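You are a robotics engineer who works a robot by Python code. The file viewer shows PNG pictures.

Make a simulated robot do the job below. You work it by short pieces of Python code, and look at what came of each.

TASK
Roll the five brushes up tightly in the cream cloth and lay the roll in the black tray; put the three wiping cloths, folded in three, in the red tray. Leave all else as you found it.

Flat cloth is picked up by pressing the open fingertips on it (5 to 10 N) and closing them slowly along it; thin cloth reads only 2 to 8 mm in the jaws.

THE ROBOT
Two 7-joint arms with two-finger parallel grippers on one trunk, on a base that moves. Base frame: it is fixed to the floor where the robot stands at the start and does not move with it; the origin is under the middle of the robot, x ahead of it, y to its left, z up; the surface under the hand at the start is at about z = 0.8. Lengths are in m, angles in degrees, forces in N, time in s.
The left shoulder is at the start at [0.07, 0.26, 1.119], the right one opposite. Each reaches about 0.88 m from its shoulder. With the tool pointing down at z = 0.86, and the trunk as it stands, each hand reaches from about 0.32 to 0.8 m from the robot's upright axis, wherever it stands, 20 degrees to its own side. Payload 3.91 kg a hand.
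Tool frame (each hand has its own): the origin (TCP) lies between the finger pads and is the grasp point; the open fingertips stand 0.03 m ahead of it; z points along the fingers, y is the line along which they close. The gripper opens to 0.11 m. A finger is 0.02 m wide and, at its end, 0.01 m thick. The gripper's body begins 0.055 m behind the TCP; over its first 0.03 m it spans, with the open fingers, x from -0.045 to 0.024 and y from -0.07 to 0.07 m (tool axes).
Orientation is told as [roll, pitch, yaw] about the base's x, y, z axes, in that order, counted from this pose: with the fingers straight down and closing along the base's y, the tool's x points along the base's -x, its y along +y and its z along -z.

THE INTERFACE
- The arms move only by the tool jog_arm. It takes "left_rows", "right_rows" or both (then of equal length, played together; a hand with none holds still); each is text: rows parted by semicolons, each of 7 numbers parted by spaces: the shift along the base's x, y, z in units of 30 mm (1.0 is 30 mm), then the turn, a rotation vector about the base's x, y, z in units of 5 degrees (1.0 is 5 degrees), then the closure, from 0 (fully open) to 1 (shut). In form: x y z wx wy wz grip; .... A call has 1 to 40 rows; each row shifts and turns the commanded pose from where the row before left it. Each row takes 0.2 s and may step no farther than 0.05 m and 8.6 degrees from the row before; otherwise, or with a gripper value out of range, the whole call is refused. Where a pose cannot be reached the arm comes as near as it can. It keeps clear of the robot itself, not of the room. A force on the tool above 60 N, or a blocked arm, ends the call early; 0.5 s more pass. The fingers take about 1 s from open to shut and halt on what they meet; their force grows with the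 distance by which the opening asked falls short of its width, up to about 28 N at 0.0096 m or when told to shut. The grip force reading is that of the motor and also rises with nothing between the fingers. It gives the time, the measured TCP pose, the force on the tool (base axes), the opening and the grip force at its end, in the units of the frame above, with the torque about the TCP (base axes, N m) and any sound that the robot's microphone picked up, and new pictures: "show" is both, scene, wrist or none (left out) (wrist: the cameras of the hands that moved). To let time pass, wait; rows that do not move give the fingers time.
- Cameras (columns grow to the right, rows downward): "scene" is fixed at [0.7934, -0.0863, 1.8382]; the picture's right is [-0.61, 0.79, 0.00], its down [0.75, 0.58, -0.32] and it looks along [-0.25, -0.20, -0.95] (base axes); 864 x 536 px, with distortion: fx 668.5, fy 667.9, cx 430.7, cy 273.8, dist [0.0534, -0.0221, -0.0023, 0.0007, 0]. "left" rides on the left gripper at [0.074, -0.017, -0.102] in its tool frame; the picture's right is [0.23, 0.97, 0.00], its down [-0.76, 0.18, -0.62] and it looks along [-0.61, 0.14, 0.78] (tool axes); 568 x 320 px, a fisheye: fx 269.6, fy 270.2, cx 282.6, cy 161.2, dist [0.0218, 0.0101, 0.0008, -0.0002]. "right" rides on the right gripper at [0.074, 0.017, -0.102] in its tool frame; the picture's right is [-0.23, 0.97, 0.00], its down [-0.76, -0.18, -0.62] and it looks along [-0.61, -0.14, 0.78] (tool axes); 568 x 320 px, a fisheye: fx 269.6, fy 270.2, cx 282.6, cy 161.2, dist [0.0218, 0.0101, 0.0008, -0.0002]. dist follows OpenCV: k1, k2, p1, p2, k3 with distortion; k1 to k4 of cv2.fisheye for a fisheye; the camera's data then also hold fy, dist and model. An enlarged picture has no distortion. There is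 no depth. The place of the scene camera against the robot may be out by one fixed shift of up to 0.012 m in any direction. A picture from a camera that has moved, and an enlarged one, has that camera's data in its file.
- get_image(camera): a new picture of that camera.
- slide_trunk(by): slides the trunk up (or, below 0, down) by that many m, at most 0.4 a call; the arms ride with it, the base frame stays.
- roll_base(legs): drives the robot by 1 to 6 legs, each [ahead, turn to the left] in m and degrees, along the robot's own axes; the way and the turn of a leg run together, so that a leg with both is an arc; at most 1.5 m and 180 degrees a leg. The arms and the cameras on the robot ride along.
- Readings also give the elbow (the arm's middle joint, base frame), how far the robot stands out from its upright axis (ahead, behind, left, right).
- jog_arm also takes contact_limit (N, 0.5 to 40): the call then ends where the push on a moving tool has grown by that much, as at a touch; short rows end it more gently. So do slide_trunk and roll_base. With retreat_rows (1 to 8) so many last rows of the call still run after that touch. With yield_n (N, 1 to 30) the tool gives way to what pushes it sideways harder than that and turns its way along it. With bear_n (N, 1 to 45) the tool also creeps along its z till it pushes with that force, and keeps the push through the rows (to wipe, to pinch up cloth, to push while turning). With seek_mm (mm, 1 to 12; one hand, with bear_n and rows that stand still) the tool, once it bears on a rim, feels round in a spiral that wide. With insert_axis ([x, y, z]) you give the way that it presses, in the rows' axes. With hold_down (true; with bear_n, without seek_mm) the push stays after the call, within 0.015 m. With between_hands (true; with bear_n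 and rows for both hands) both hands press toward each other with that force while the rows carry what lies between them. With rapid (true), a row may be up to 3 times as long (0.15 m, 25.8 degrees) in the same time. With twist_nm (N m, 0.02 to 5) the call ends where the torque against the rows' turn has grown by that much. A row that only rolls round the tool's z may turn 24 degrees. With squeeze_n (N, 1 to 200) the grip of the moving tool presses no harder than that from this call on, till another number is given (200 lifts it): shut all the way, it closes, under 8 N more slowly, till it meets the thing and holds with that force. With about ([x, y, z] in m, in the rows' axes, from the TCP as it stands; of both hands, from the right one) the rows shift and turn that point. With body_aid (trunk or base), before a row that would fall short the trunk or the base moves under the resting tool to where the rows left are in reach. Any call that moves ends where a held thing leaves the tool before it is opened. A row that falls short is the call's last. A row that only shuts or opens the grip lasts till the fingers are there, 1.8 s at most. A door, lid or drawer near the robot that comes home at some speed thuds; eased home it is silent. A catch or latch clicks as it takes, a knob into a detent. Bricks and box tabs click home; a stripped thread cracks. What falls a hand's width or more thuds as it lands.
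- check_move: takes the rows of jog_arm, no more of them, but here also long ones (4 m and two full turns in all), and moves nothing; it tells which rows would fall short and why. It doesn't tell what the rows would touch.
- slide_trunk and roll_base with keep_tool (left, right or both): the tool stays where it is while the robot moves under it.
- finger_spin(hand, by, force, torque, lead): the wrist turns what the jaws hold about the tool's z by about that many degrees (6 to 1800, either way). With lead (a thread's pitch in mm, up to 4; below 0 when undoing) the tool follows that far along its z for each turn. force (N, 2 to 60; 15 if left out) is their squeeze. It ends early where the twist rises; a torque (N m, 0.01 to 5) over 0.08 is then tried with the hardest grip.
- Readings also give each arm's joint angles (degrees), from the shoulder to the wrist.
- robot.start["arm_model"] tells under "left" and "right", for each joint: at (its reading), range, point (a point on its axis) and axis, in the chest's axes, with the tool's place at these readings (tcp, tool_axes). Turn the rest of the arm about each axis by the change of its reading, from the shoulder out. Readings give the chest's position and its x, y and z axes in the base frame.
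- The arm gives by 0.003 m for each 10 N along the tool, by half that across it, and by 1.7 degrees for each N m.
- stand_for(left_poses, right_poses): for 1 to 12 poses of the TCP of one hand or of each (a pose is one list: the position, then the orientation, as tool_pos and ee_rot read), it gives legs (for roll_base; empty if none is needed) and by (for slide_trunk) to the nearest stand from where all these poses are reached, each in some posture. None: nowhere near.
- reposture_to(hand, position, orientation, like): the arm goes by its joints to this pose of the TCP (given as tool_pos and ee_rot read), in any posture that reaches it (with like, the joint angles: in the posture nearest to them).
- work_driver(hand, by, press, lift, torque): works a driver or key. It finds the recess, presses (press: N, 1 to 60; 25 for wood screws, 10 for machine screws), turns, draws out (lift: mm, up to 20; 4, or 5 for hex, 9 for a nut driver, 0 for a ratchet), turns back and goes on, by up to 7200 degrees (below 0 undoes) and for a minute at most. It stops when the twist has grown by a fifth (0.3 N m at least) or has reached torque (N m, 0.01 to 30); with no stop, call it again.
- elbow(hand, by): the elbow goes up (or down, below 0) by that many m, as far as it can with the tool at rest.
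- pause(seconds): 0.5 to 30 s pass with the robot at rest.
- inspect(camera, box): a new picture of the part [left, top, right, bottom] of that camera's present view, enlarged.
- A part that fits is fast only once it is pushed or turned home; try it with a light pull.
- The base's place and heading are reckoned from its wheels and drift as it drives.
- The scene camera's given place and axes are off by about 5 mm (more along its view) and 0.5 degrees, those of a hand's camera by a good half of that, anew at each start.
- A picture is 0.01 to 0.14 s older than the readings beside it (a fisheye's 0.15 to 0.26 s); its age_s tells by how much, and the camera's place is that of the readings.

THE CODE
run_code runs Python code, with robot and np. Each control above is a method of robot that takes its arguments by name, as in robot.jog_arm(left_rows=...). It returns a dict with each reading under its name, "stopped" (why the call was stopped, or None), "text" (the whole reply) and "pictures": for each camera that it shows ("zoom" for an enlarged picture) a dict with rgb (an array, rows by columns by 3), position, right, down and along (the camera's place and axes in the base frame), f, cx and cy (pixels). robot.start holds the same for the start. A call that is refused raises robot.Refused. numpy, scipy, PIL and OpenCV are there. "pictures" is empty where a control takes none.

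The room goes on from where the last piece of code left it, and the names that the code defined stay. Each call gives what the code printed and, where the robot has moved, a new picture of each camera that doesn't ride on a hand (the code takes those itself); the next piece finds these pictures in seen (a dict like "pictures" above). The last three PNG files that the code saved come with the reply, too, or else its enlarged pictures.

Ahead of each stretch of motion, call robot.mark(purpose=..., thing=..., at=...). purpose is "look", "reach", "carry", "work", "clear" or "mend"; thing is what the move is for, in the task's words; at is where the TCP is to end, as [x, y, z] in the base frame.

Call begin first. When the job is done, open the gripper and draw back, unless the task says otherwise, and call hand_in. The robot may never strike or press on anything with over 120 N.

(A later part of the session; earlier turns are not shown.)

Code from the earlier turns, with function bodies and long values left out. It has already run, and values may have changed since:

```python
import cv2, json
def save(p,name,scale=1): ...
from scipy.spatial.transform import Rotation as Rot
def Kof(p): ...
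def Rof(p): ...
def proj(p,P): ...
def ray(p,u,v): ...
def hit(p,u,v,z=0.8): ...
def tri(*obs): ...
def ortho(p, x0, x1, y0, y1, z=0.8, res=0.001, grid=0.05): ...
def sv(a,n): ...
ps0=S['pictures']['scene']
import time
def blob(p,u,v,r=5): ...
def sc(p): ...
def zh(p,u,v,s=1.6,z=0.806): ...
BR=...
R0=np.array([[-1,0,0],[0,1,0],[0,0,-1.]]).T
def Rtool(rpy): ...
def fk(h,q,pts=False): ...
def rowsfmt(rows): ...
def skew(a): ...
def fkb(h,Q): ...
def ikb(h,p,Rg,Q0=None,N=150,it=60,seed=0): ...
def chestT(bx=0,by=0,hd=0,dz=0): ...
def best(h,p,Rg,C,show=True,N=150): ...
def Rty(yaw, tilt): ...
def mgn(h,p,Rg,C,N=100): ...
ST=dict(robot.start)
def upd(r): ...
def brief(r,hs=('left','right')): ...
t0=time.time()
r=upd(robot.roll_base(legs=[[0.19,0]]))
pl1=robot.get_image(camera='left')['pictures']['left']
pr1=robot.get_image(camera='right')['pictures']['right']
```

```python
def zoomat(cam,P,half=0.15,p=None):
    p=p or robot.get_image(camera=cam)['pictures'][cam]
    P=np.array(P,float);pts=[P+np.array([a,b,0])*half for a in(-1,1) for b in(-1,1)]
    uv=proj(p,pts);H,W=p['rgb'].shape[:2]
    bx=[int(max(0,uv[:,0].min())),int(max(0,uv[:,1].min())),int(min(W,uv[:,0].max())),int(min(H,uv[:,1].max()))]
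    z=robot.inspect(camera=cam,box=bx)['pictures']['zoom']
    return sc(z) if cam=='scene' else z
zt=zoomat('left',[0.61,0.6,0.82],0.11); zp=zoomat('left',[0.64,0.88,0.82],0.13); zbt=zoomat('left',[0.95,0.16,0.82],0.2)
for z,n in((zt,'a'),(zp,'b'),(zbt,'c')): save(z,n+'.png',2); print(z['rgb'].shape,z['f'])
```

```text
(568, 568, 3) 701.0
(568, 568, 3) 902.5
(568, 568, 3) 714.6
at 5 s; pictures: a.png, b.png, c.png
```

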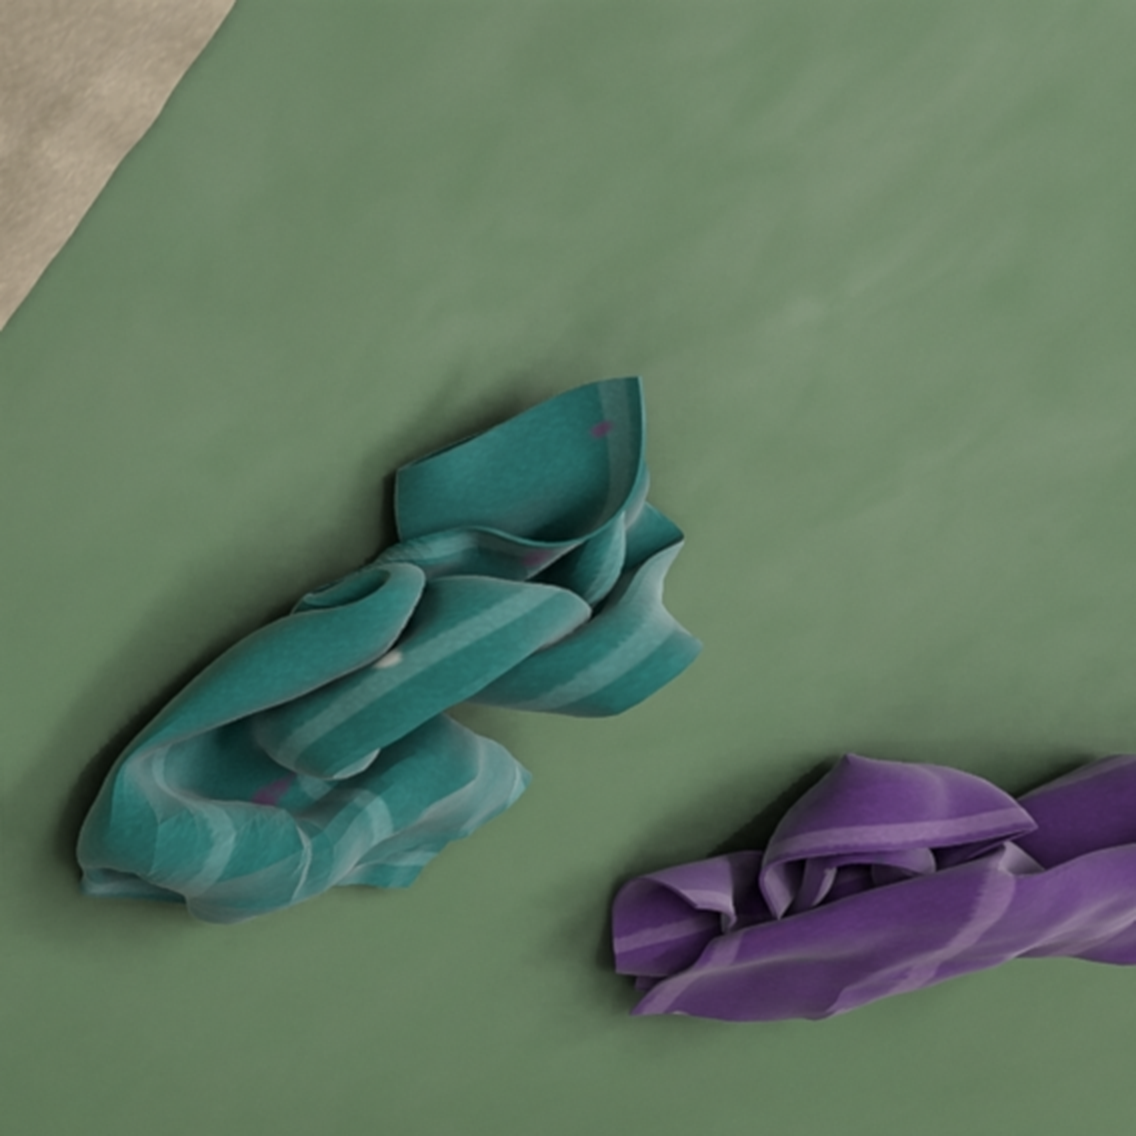

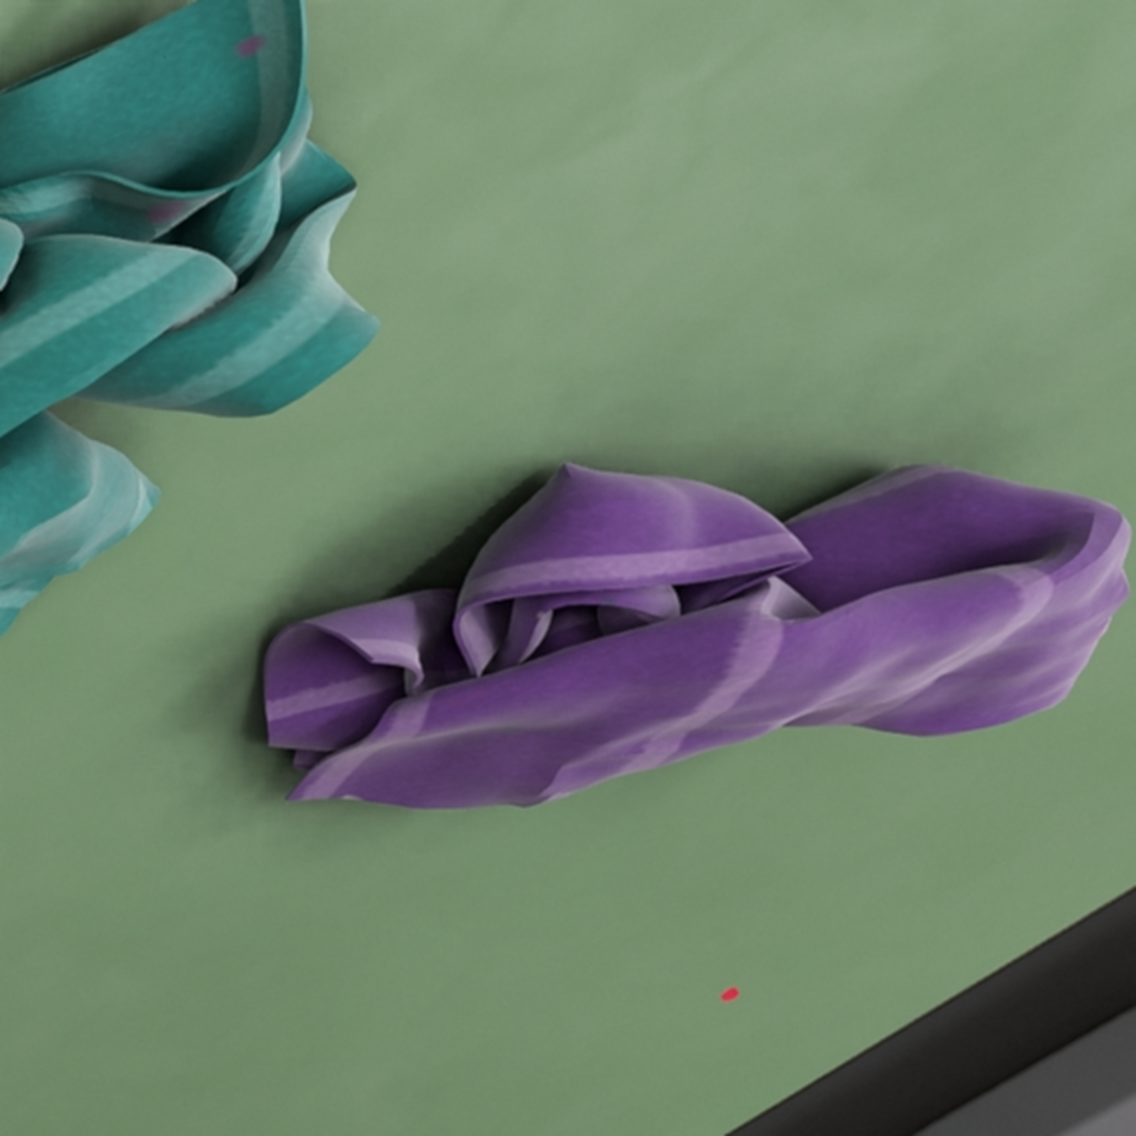

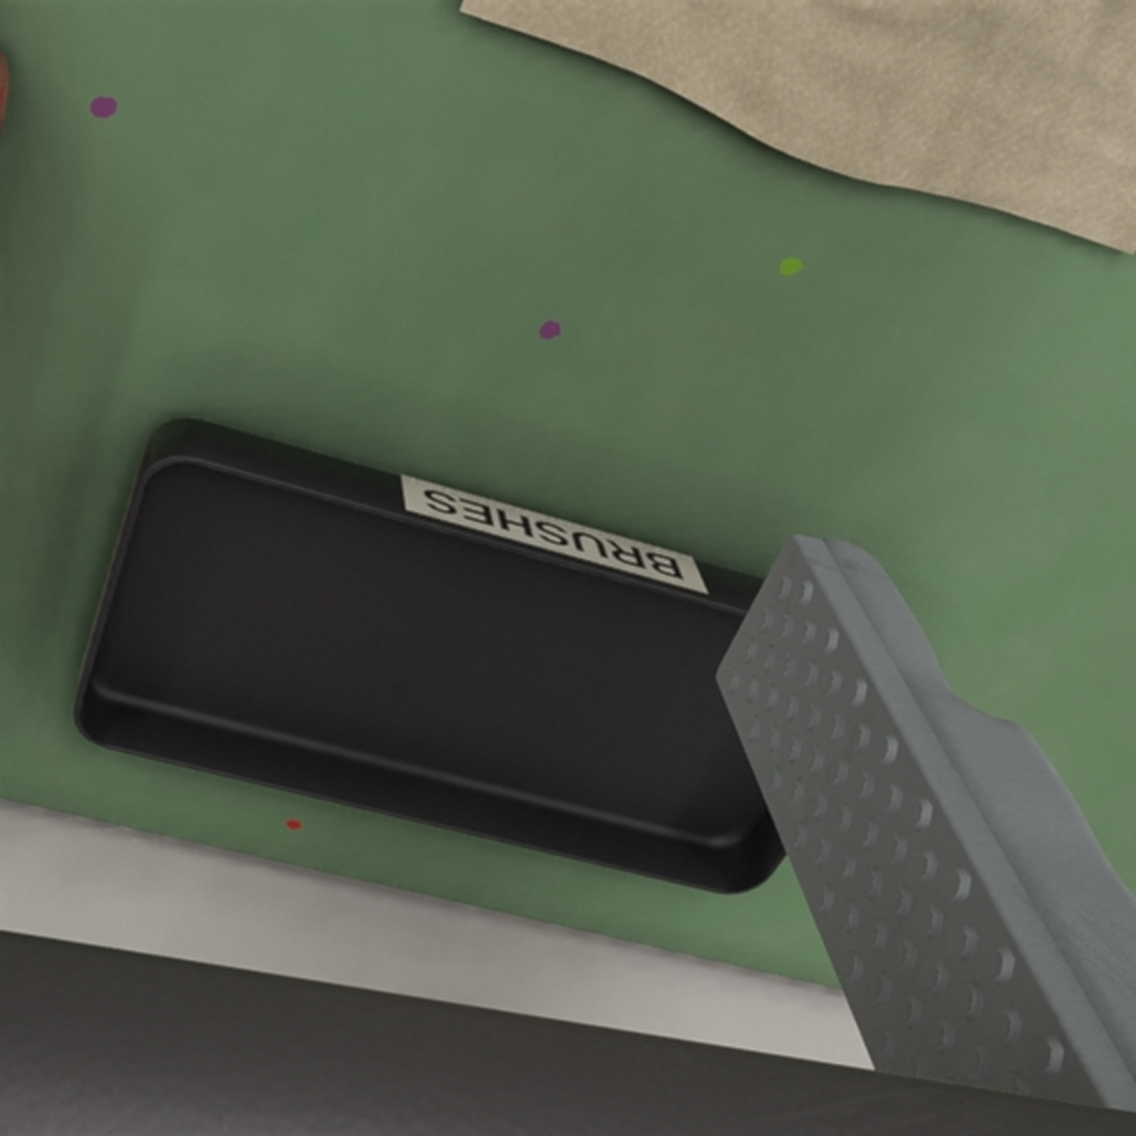

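```python
from scipy.interpolate import PchipInterpolator
from scipy.spatial.transform import Slerp
GR={'left':0.0,'right':0.0}
def cur(h): return np.array(ST[h+'_tool_pos'],float),Rtool(ST[h+'_ee_rot'])
def w2g(w): return float(np.clip(1-w/0.11,0,1))
def rpy(Rm): return Rot.from_matrix(Rm@R0.T).as_euler('xyz',degrees=True)
def curve(h,wps,start=None):
    # wps: list of (pos,R or None,width or None)
    p,Rm=start or cur(h);P=[p];Rs=[Rm];G=[GR[h]]
    for w in wps:
        P.append(np.array(w[0],float) if w[0] is not None else P[-1]);Rs.append(w[1] if len(w)>1 and w[1] is not None else Rs[-1]);G.append(w2g(w[2]) if len(w)>2 and w[2] is not None else G[-1])
    return np.array(P),Rot.from_matrix(np.array(Rs)),np.array(G)
def plan(spec,v=0.035,w=6.0,gs=0.2,ease=True,hold=0,lin=False):
    cs={h:curve(h,wp) for h,wp in spec.items()}
    n=len(next(iter(cs.values()))[0]);d=np.full(n-1,1e-3)
    for P,Rs,G in cs.values():
        assert len(P)==n
        d=np.maximum.reduce([d,np.linalg.norm(np.diff(P,axis=0),axis=1)/v,np.degrees((Rs[1:]*Rs[:-1].inv()).magnitude())/w,np.abs(np.diff(G))/gs])
    T=np.r_[0,np.cumsum(d)];N=max(1,int(np.ceil(T[-1]+(1.5 if ease and T[-1]>2 else 0))))
    while True:
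        wt=np.ones(N)
        if ease and N>3: wt[0]=0.5;wt[-1]=0.35;wt[-2]=0.75
        s=np.minimum(np.r_[0,np.cumsum(wt)]/wt.sum()*T[-1],T[-1]);out={};ok=True
        for h,(P,Rs,G) in cs.items():
            X=np.array([np.interp(s,T,P[:,i]) for i in range(3)]).T if lin else PchipInterpolator(T,P)(s)
            Q=Slerp(T,Rs)(s);g=np.interp(s,T,G)
            dX=np.diff(X,axis=0);dR=np.degrees((Q[1:]*Q[:-1].inv()).as_rotvec())
            if np.linalg.norm(dX,axis=1).max()>0.049 or np.linalg.norm(dR,axis=1).max()>8.4: ok=False
            rows=np.c_[dX/0.03,dR/5,g[1:]].tolist()+[[0,0,0,0,0,0,g[-1]]]*hold;out[h]=rows
        if ok: return out
        N+=1
def chk(rows):
    n=len(next(iter(rows.values())))
    if n>40:
        k=int(np.ceil(n/40));rows={h:[np.r_[np.sum(r[i:i+k],axis=0)[:6],r[min(i+k,n)-1][6]] for i in range(0,n,k)] for h,r in rows.items()}
    return robot.check_move(**{h+'_rows':rowsfmt(r) for h,r in rows.items()})['text']
def play(rows,quiet=False,**kw):
    n=len(next(iter(rows.values())))
    for i in range(0,n,40):
        r=upd(robot.jog_arm(**{h+'_rows':rowsfmt(x[i:i+40]) for h,x in rows.items()},**kw))
        for h,x in rows.items(): GR[h]=x[min(i+40,n)-1][6]
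        if r['stopped']: break
    if not quiet: brief(r,list(rows))
    return r
def go(spec,check=True,v=0.035,w=6.0,gs=0.2,ease=True,hold=0,lin=False,**kw):
    rows=plan(spec,v,w,gs,ease,hold,lin)
    if check:
        t=chk(rows)
        if 'every row is in reach' not in t or 'fall short' in t: raise RuntimeError(t)
    return play(rows,**kw)
def pic(c):
    p=robot.get_image(camera=c)['pictures'][c];return sc(p) if c=='scene' else p
def CH(): return np.array(ST['chest position']),np.array(ST['chest axes']).T
tgt=[0.525,0.10,0.93]
b=best('left',tgt,Rtool([0,0,-94.7]),CH());print(b)
robot.mark(purpose='reach',thing='cream cloth',at=[0.525,0.10,0.83])
r=upd(robot.reposture_to(hand='left',position=tgt,orientation=[0,0,-94.7],like=[80,10,-124,115,-60,-20,95]));brief(r,['left'])
pl=pic('left');save(pl,'l.png',2);sv(ortho(pl,0.3,0.8,-0.2,0.45,res=0.0006),'ol.png')
```

```text
(17, [90, 6, -122, 127, -63, -19, 112], [0.64, 0.27, 1.3])
t=10.3 stopped=None
 left p=[0.5254, 0.0999, 0.9303] rot=[0.0, -0.1, -94.6] F=[0.1, 0.0, 0.3] w=0.11 gf=0.1 q=[87, 8, -118, 126, -68, -19, 111]
at 10 s; pictures: scene, l.png, ol.png
```

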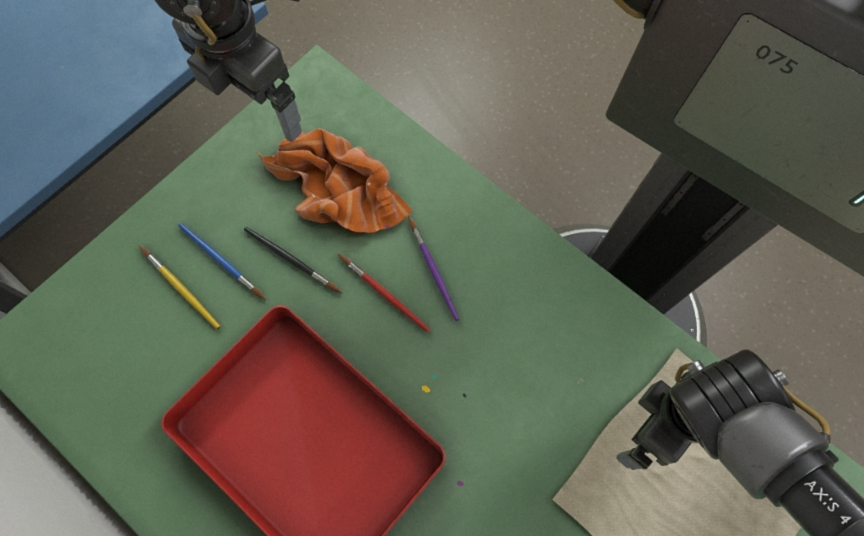

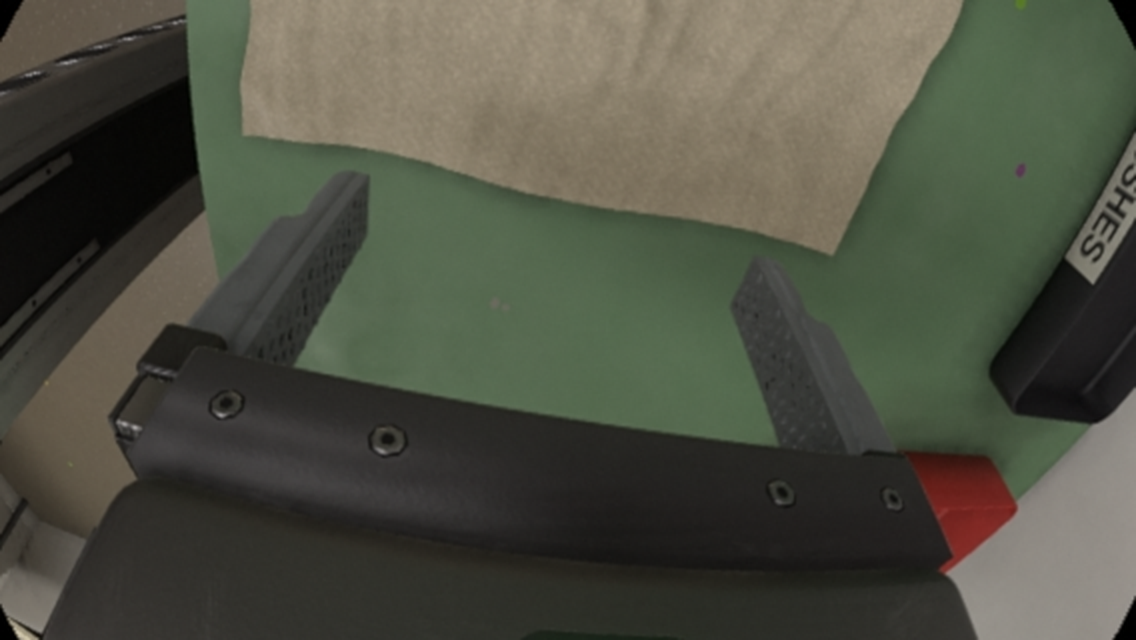

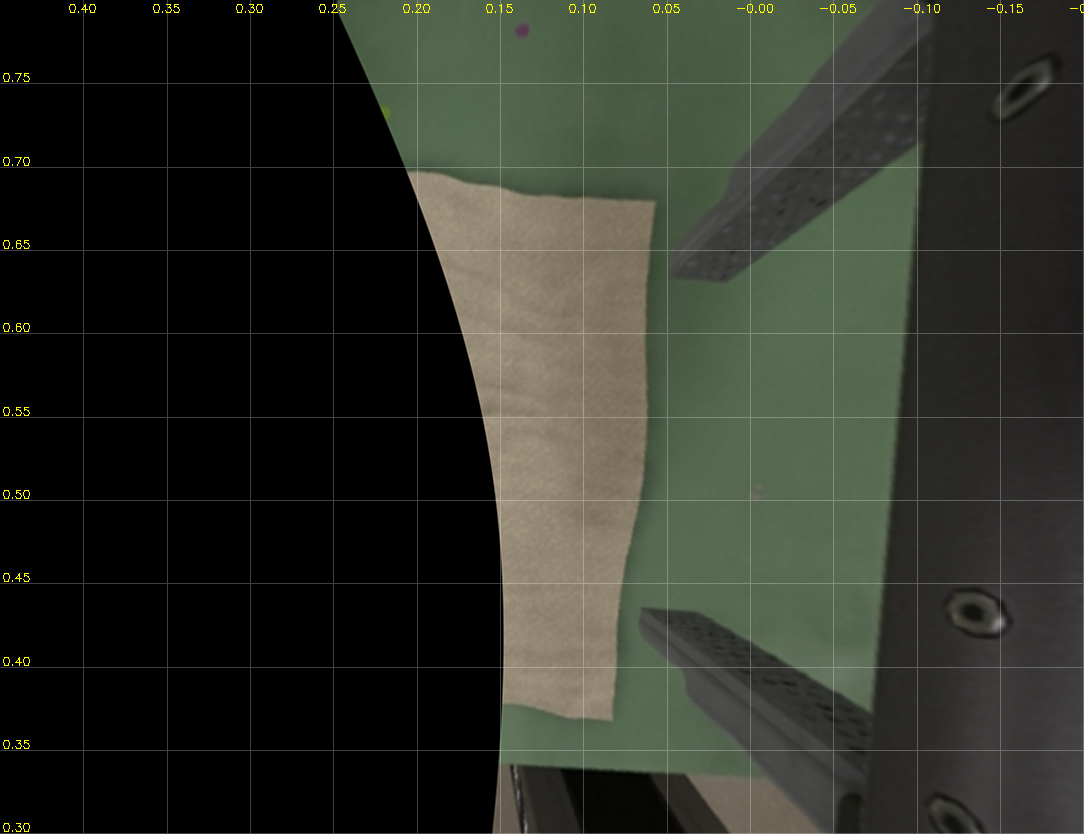

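```python
t0=time.time()
go({'left':[([0.525,0.096,0.84],Rtool([0,0,-94.7]))]})
r=go({'left':[([0.525,0.096,0.825],)]},v=0.002,ease=False,contact_limit=3)
print(r['text'],time.time()-t0)
pl=pic('left');save(pl,'l.png',2)
```

```text
t=11.7 stopped=None
 left p=[0.5247, 0.0963, 0.8397] rot=[0.0, -0.1, -94.8] F=[0.0, -0.2, 0.0] w=0.11 gf=0.0 q=[75, 8, -123, 113, -63, -26, 98]
t=13.6 stopped=stopped in row 7 (left hand): the force on the tool changed by as much as was asked; the commanded pose now lies on the row's line, as far along as the tool got
 left p=[0.5251, 0.0957, 0.8313] rot=[0.0, -0.1, -94.8] F=[0.0, 0.1, 0.6] w=0.11 gf=0.0 q=[74, 8, -123, 112, -62, -27, 97]
t: 13.6
left_tool_pos: [0.5251, 0.0957, 0.8313]
left_ee_rot: [0.0, -0.1, -94.8]
left_ft_force: [0.0, 0.1, 0.6]
left_torque: [0.02, 0.02, -0.02]
left_width: 0.11
left_finger_force: 0.0
left_joint angles: [74.3, 8.0, -122.9, 111.6, -62.0, -26.9, 96.7]
left_elbow: [0.621, 0.286, 1.201]
right_tool_pos: [0.5538, -0.5188, 1.1484]
right_ee_rot: [0.0, 0.0, 0.1]
right_ft_force: [0.0, -0.1, 0.1]
right_torque: [0.01, 0.0, 0.0]
right_width: 0.11
right_finger_force: 0.0
right_joint angles: [-15.4, 116.2, 9.6, 120.6, -70.5, 17.8, 129.3]
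right_elbow: [0.336, -0.598, 1.477]
left joints allow a turn about the tool's z of: [270.0, -80.0]
trunk travel left (down, up): [-0.83, 0.11]
robot x, y, heading: [0.192, -0.0032, -0.2]
stands out: [0.51, 0.28, 0.36, 0.68]
chest position: [0.1915, -0.0004, 1.3195]
chest axes: [[1.0, -0.0008, -0.0001], [0.0008, 1.0, 0.0002], [0.0001, -0.0002, 1.0]]
stopped in row 7 (left hand): the force on the tool changed by as much as was asked; the commanded pose now lies on the row's line, as far along as the tool got 5.1282265186309814
at 14 s; pictures: scene, l.png
```

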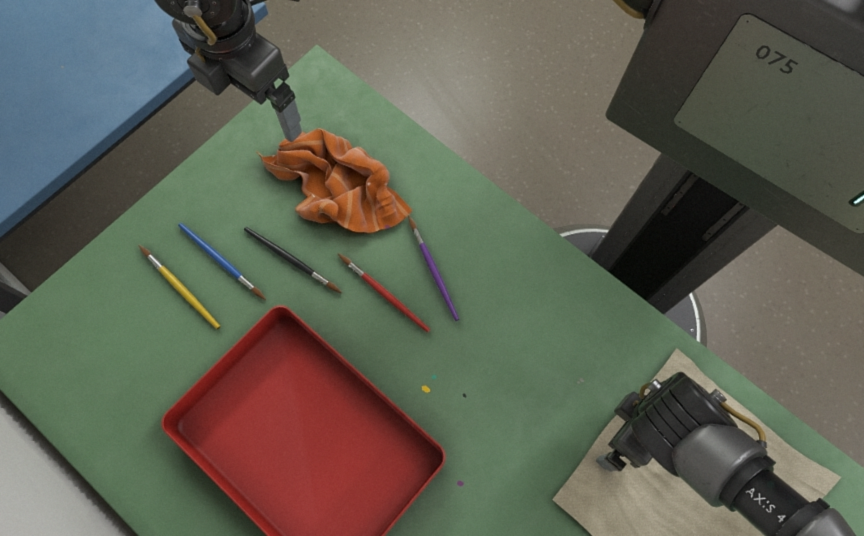

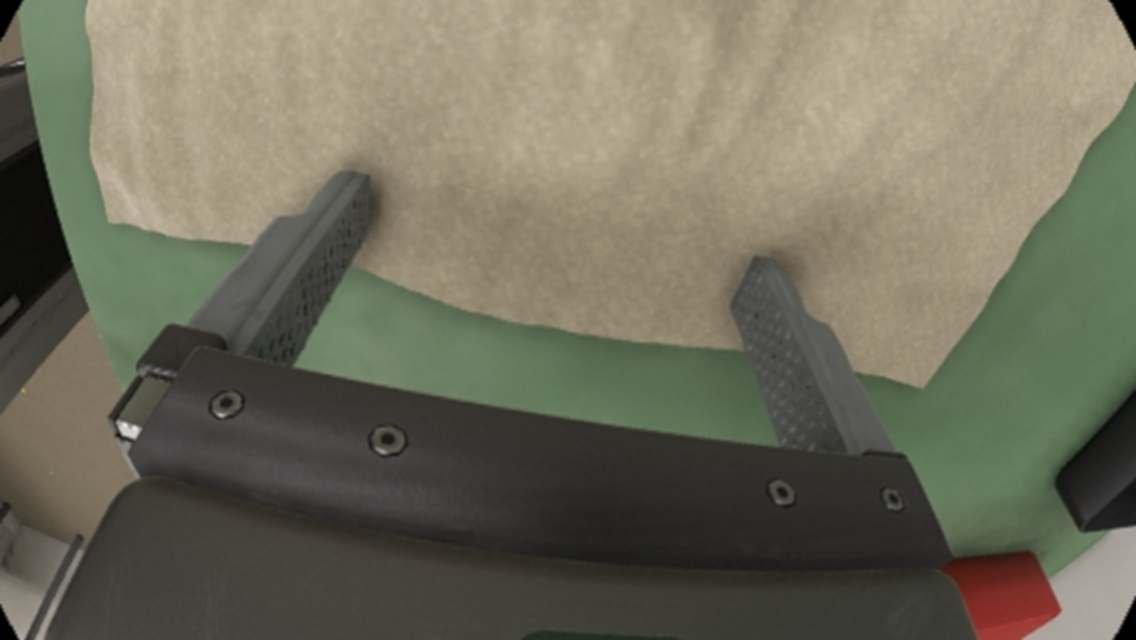

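```python
robot.mark(purpose='work',thing='cream cloth',at=[0.537,-0.10,0.831])
rows=plan({'left':[([0.537,-0.10,0.8313],Rtool([0,0,-90]))]},v=0.014)
rows['left']=[[0,0,0,0,0,0,0]]*2+rows['left']
print(chk(rows))
r=play(rows,bear_n=4)
print(r['left_torque'])
pl=pic('left');save(pl,'l.png',2);sv(ortho(pic('scene'),0.3,0.8,-0.3,0.4,res=0.0006),'os.png')
```

```text
every row is in reach
t=17.7 stopped=None
 left p=[0.5361, -0.0998, 0.8312] rot=[0.0, 0.3, -89.7] F=[-0.2, 0.9, 3.4] w=0.11 gf=0.0 q=[70, -19, -115, 79, -69, -15, 100]
[-0.02, -0.01, 0.0]
at 18 s; pictures: scene, l.png, os.png
```

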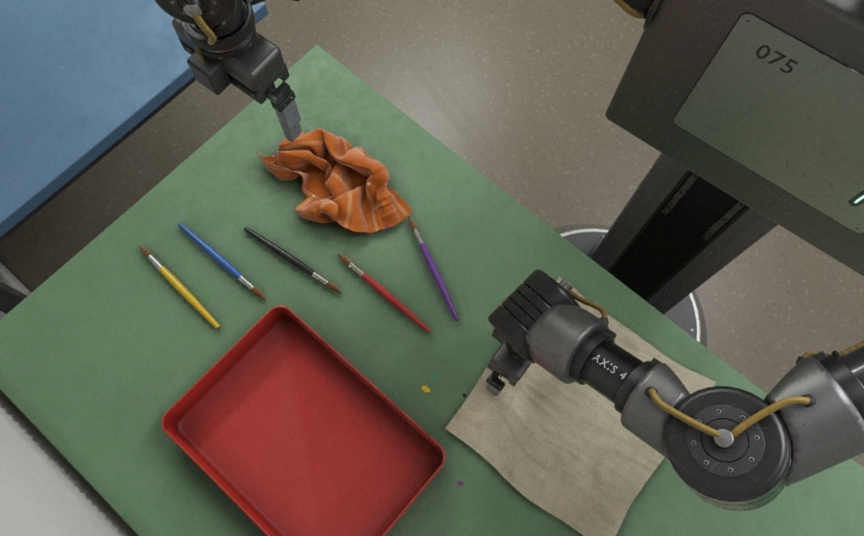

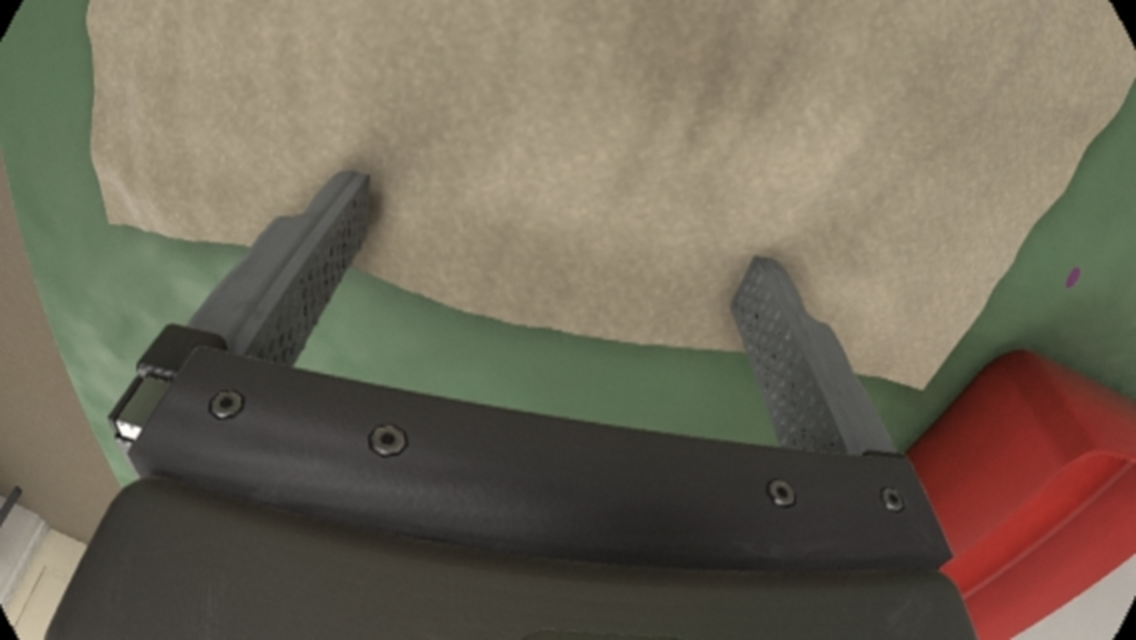

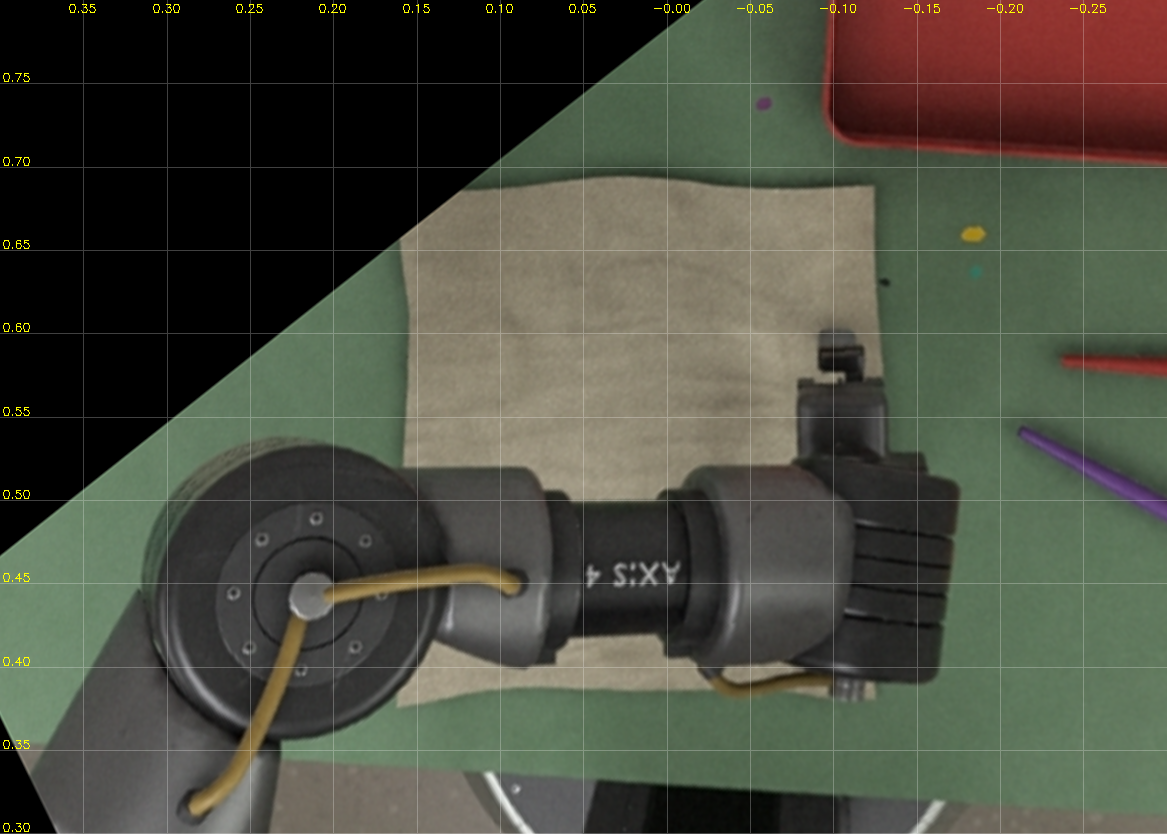

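```python
robot.mark(purpose='clear',thing='cream cloth',at=[0.60,0.27,0.90])
Rpark=Rot.from_euler('x',-30,degrees=True).as_matrix()@Rtool([0,0,-90])
go({'left':[([0.537,-0.095,0.86],),([0.56,0.05,0.905],),([0.60,0.27,0.90],Rpark,0.06)]})
def bpose(k,ends=None):
    t,e=ends or BR[k];d=(t-e)/np.linalg.norm(t-e);g=(t+e)/2-0.006*d
    a=np.degrees(np.arctan2(d[1],d[0]))%180
    return g,a,np.sign(d[1])
g,a,s=bpose('purple');print(g,a,s)
robot.mark(purpose='reach',thing='purple brush',at=[g[0],g[1],0.832])
r=upd(robot.reposture_to(hand='right',position=[g[0],g[1],0.92],orientation=[0,0,a],like=[70,48,-111,130,-63,-30,105]));brief(r,['right'])
pr=pic('right');sv(ortho(pr,0.38,0.66,-0.45,-0.15,z=0.806,res=0.0003,grid=0.02),'or.png');save(pic('left'),'l.png',2)
```

```text
t=21.1 stopped=None
 left p=[0.6003, 0.2703, 0.899] rot=[0.5, -30.1, -90.4] F=[-0.1, -0.4, -0.1] w=0.0592 gf=0.0 q=[75, 58, -112, 112, -37, 1, 46]
[ 0.49891121 -0.29210795  0.806     ] 61.41435181881907 -1.0
t=24.9 stopped=None
 right p=[0.4992, -0.2923, 0.92] rot=[0.0, 0.0, 61.7] F=[0.1, -0.1, 0.1] w=0.11 gf=0.1 q=[80, 46, -115, 137, -72, -29, 116]
at 25 s; pictures: scene, or.png, l.png
```

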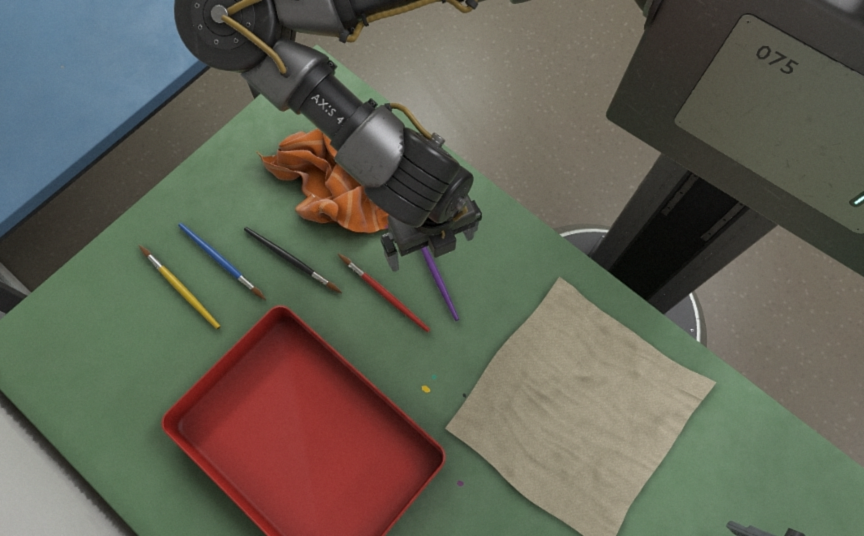

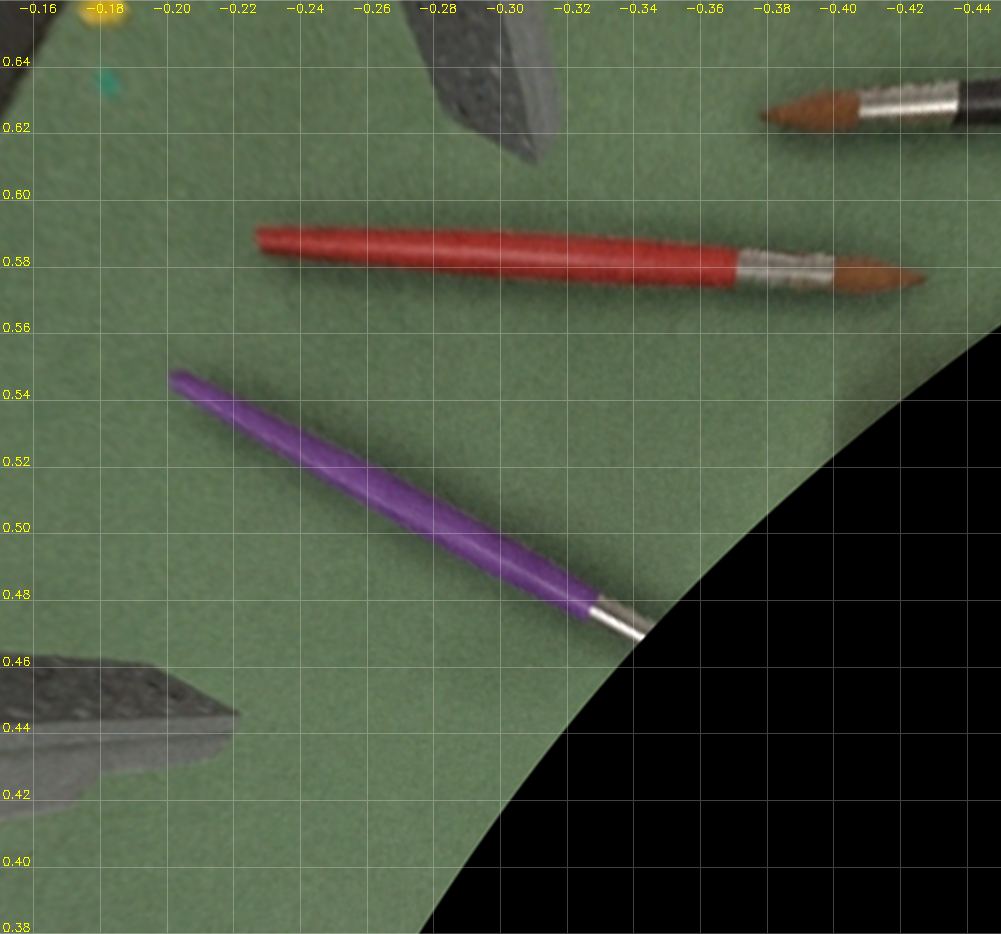

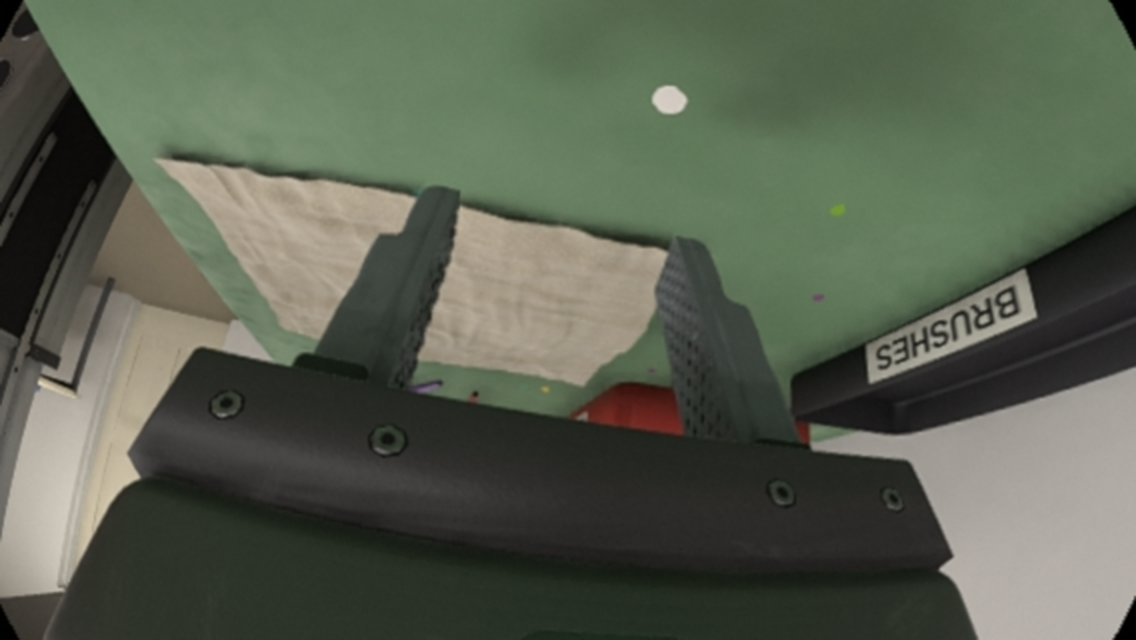

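```python
def overlay(h,scale=3,p=None):
    p=p or pic(h);P,Rm=cur(h);w=ST[h+'_width']/2
    im=cv2.resize(p['rgb'],None,fx=scale,fy=scale,interpolation=cv2.INTER_CUBIC)
    for s in(-1,1):
        q=np.array([[0.01,s*w,0.03],[-0.01,s*w,0.03],[-0.01,s*(w+0.01),0.03],[0.01,s*(w+0.01),0.03]])
        uv=(proj(p,P+q@Rm.T)+0.5)*scale-0.5
        cv2.polylines(im,[uv.round().astype(np.int32)],True,(255,0,0),1)
    return im
sv(overlay('right'),'ov.png')
BO=np.array([0.002,0.005,0])
g,a,s=bpose('purple');g=g+BO
go({'right':[([g[0],g[1],0.838],Rtool([0,0,a]),0.035)]})
r=go({'right':[([g[0],g[1],0.8305],)]},v=0.002,ease=False,contact_limit=2.5)
sv(overlay('right'),'ov2.png')
```

```text
t=26.4 stopped=None
 right p=[0.5008, -0.2872, 0.8374] rot=[0.1, -0.3, 61.2] F=[0.2, -0.2, 0.1] w=0.0347 gf=0.1 q=[67, 45, -114, 124, -62, -36, 102]
t=27.8 stopped=None
 right p=[0.5005, -0.2869, 0.8313] rot=[0.1, -0.2, 61.1] F=[0.3, 0.1, 0.0] w=0.0347 gf=0.0 q=[66, 45, -114, 123, -61, -36, 101]
at 28 s; pictures: scene, ov.png, ov2.png
```

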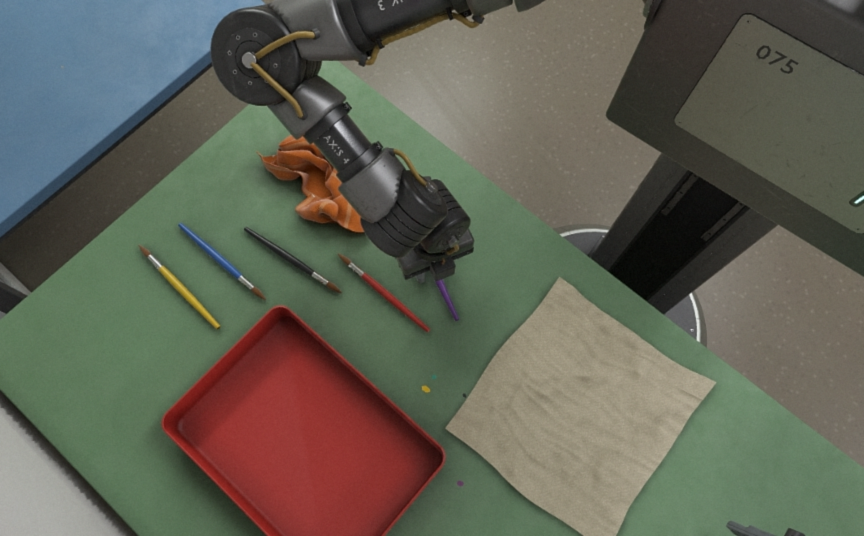

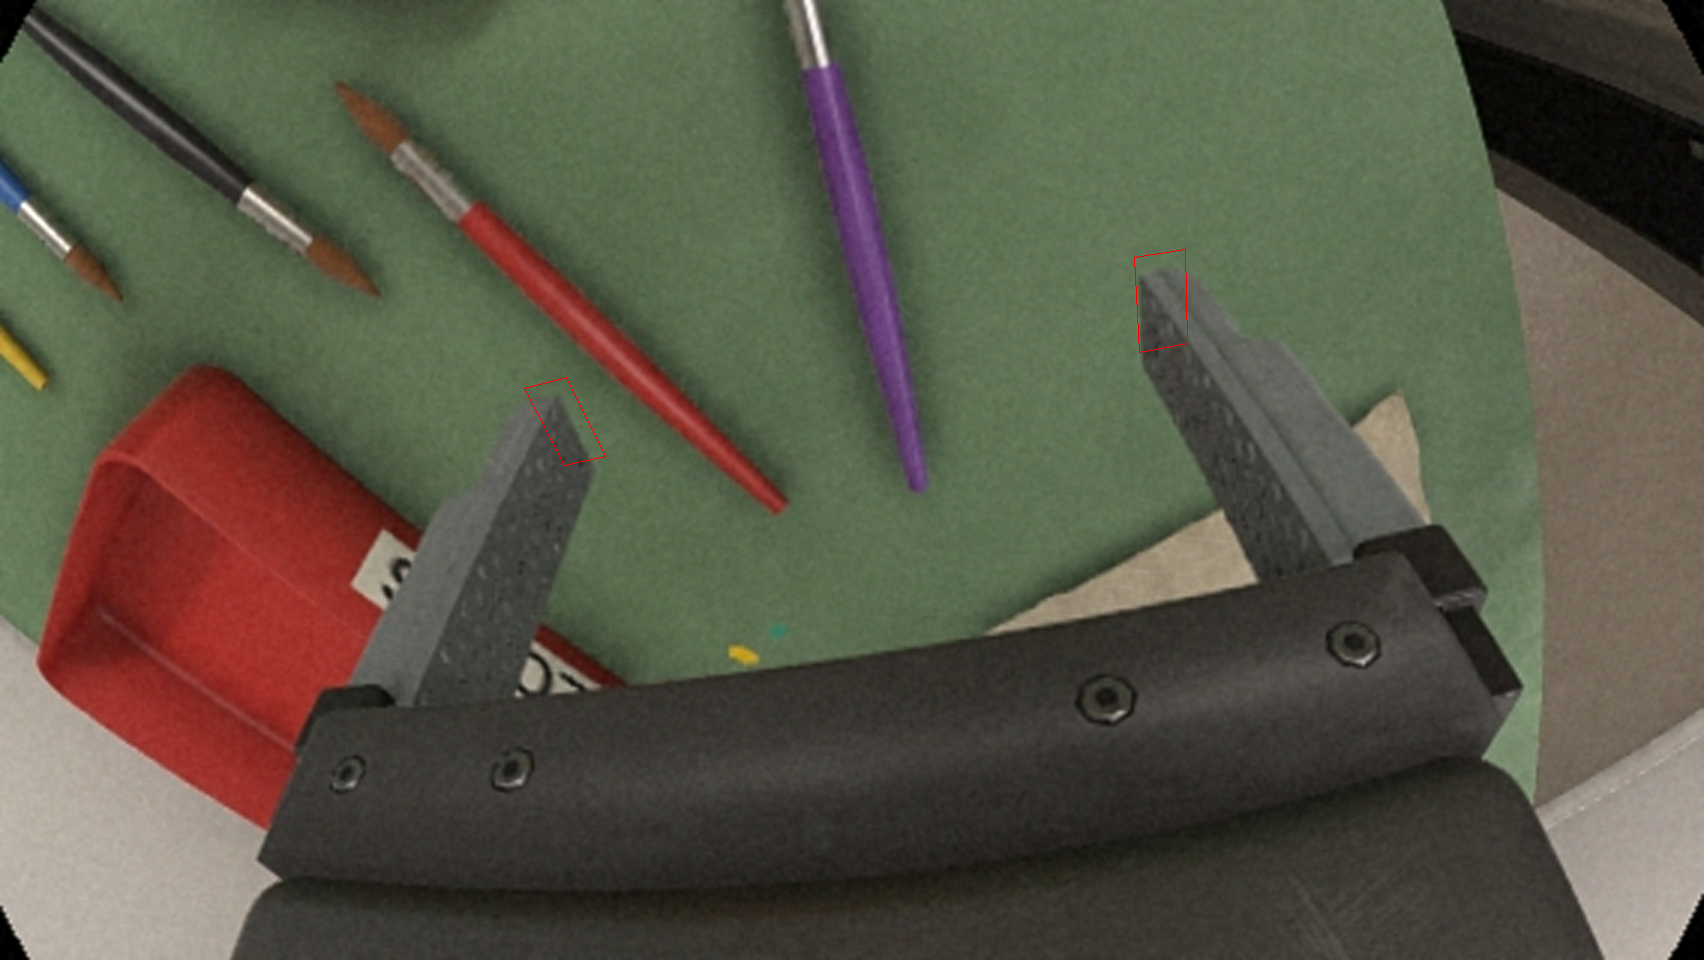

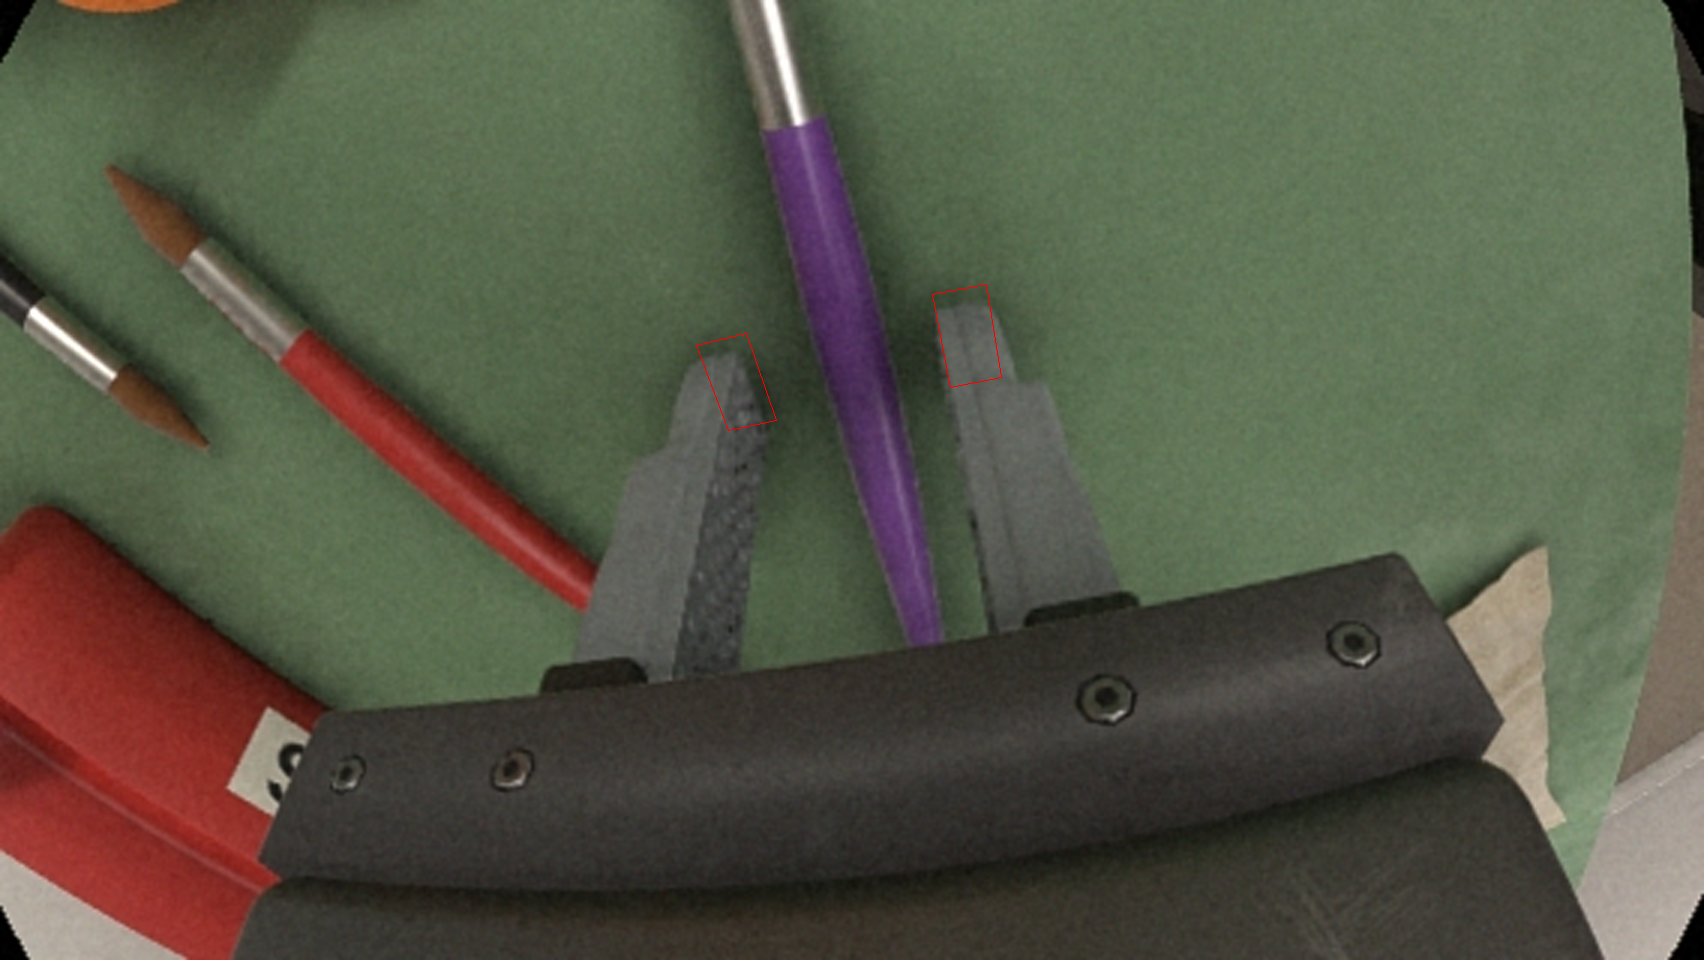

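```python
def grip(hs,w,n=1,hold=0,**kw):
    if isinstance(hs,str): hs=[hs]
    rows={h:[[0,0,0,0,0,0,GR[h]+(w2g(w)-GR[h])*(i+1)/n] for i in range(n)]+[[0,0,0,0,0,0,w2g(w)]]*hold for h in hs}
    return play(rows,**kw)
grip('right',0.0,squeeze_n=10)
robot.mark(purpose='carry',thing='purple brush',at=[0.608,0.021,0.834])
p,_=cur('right');R90=Rtool([0,0,90])
go({'right':[(p+[0.002,0.008,0.035],),([0.56,-0.13,0.895],Rtool([0,0,80])),([0.607,0.012,0.862],R90),([0.608,0.021,0.8335],)]})
sv(overlay('right'),'ov.png')
zl=zoomat('left',[0.6,0.02,0.81],0.07);save(zl,'zl.png',2)
```

```text
t=29.7 stopped=None
 right p=[0.501, -0.2869, 0.8307] rot=[0.1, -0.2, 61.2] F=[0.2, -0.2, 0.4] w=0.0133 gf=8.1 q=[66, 45, -114, 122, -61, -36, 101]
t=32.7 stopped=None
 right p=[0.608, 0.0216, 0.8334] rot=[-0.1, 0.2, 90.0] F=[0.3, 0.1, 0.1] w=0.0133 gf=7.7 q=[73, -7, -115, 82, -66, -13, 89]
at 33 s; pictures: scene, ov.png, zl.png
```

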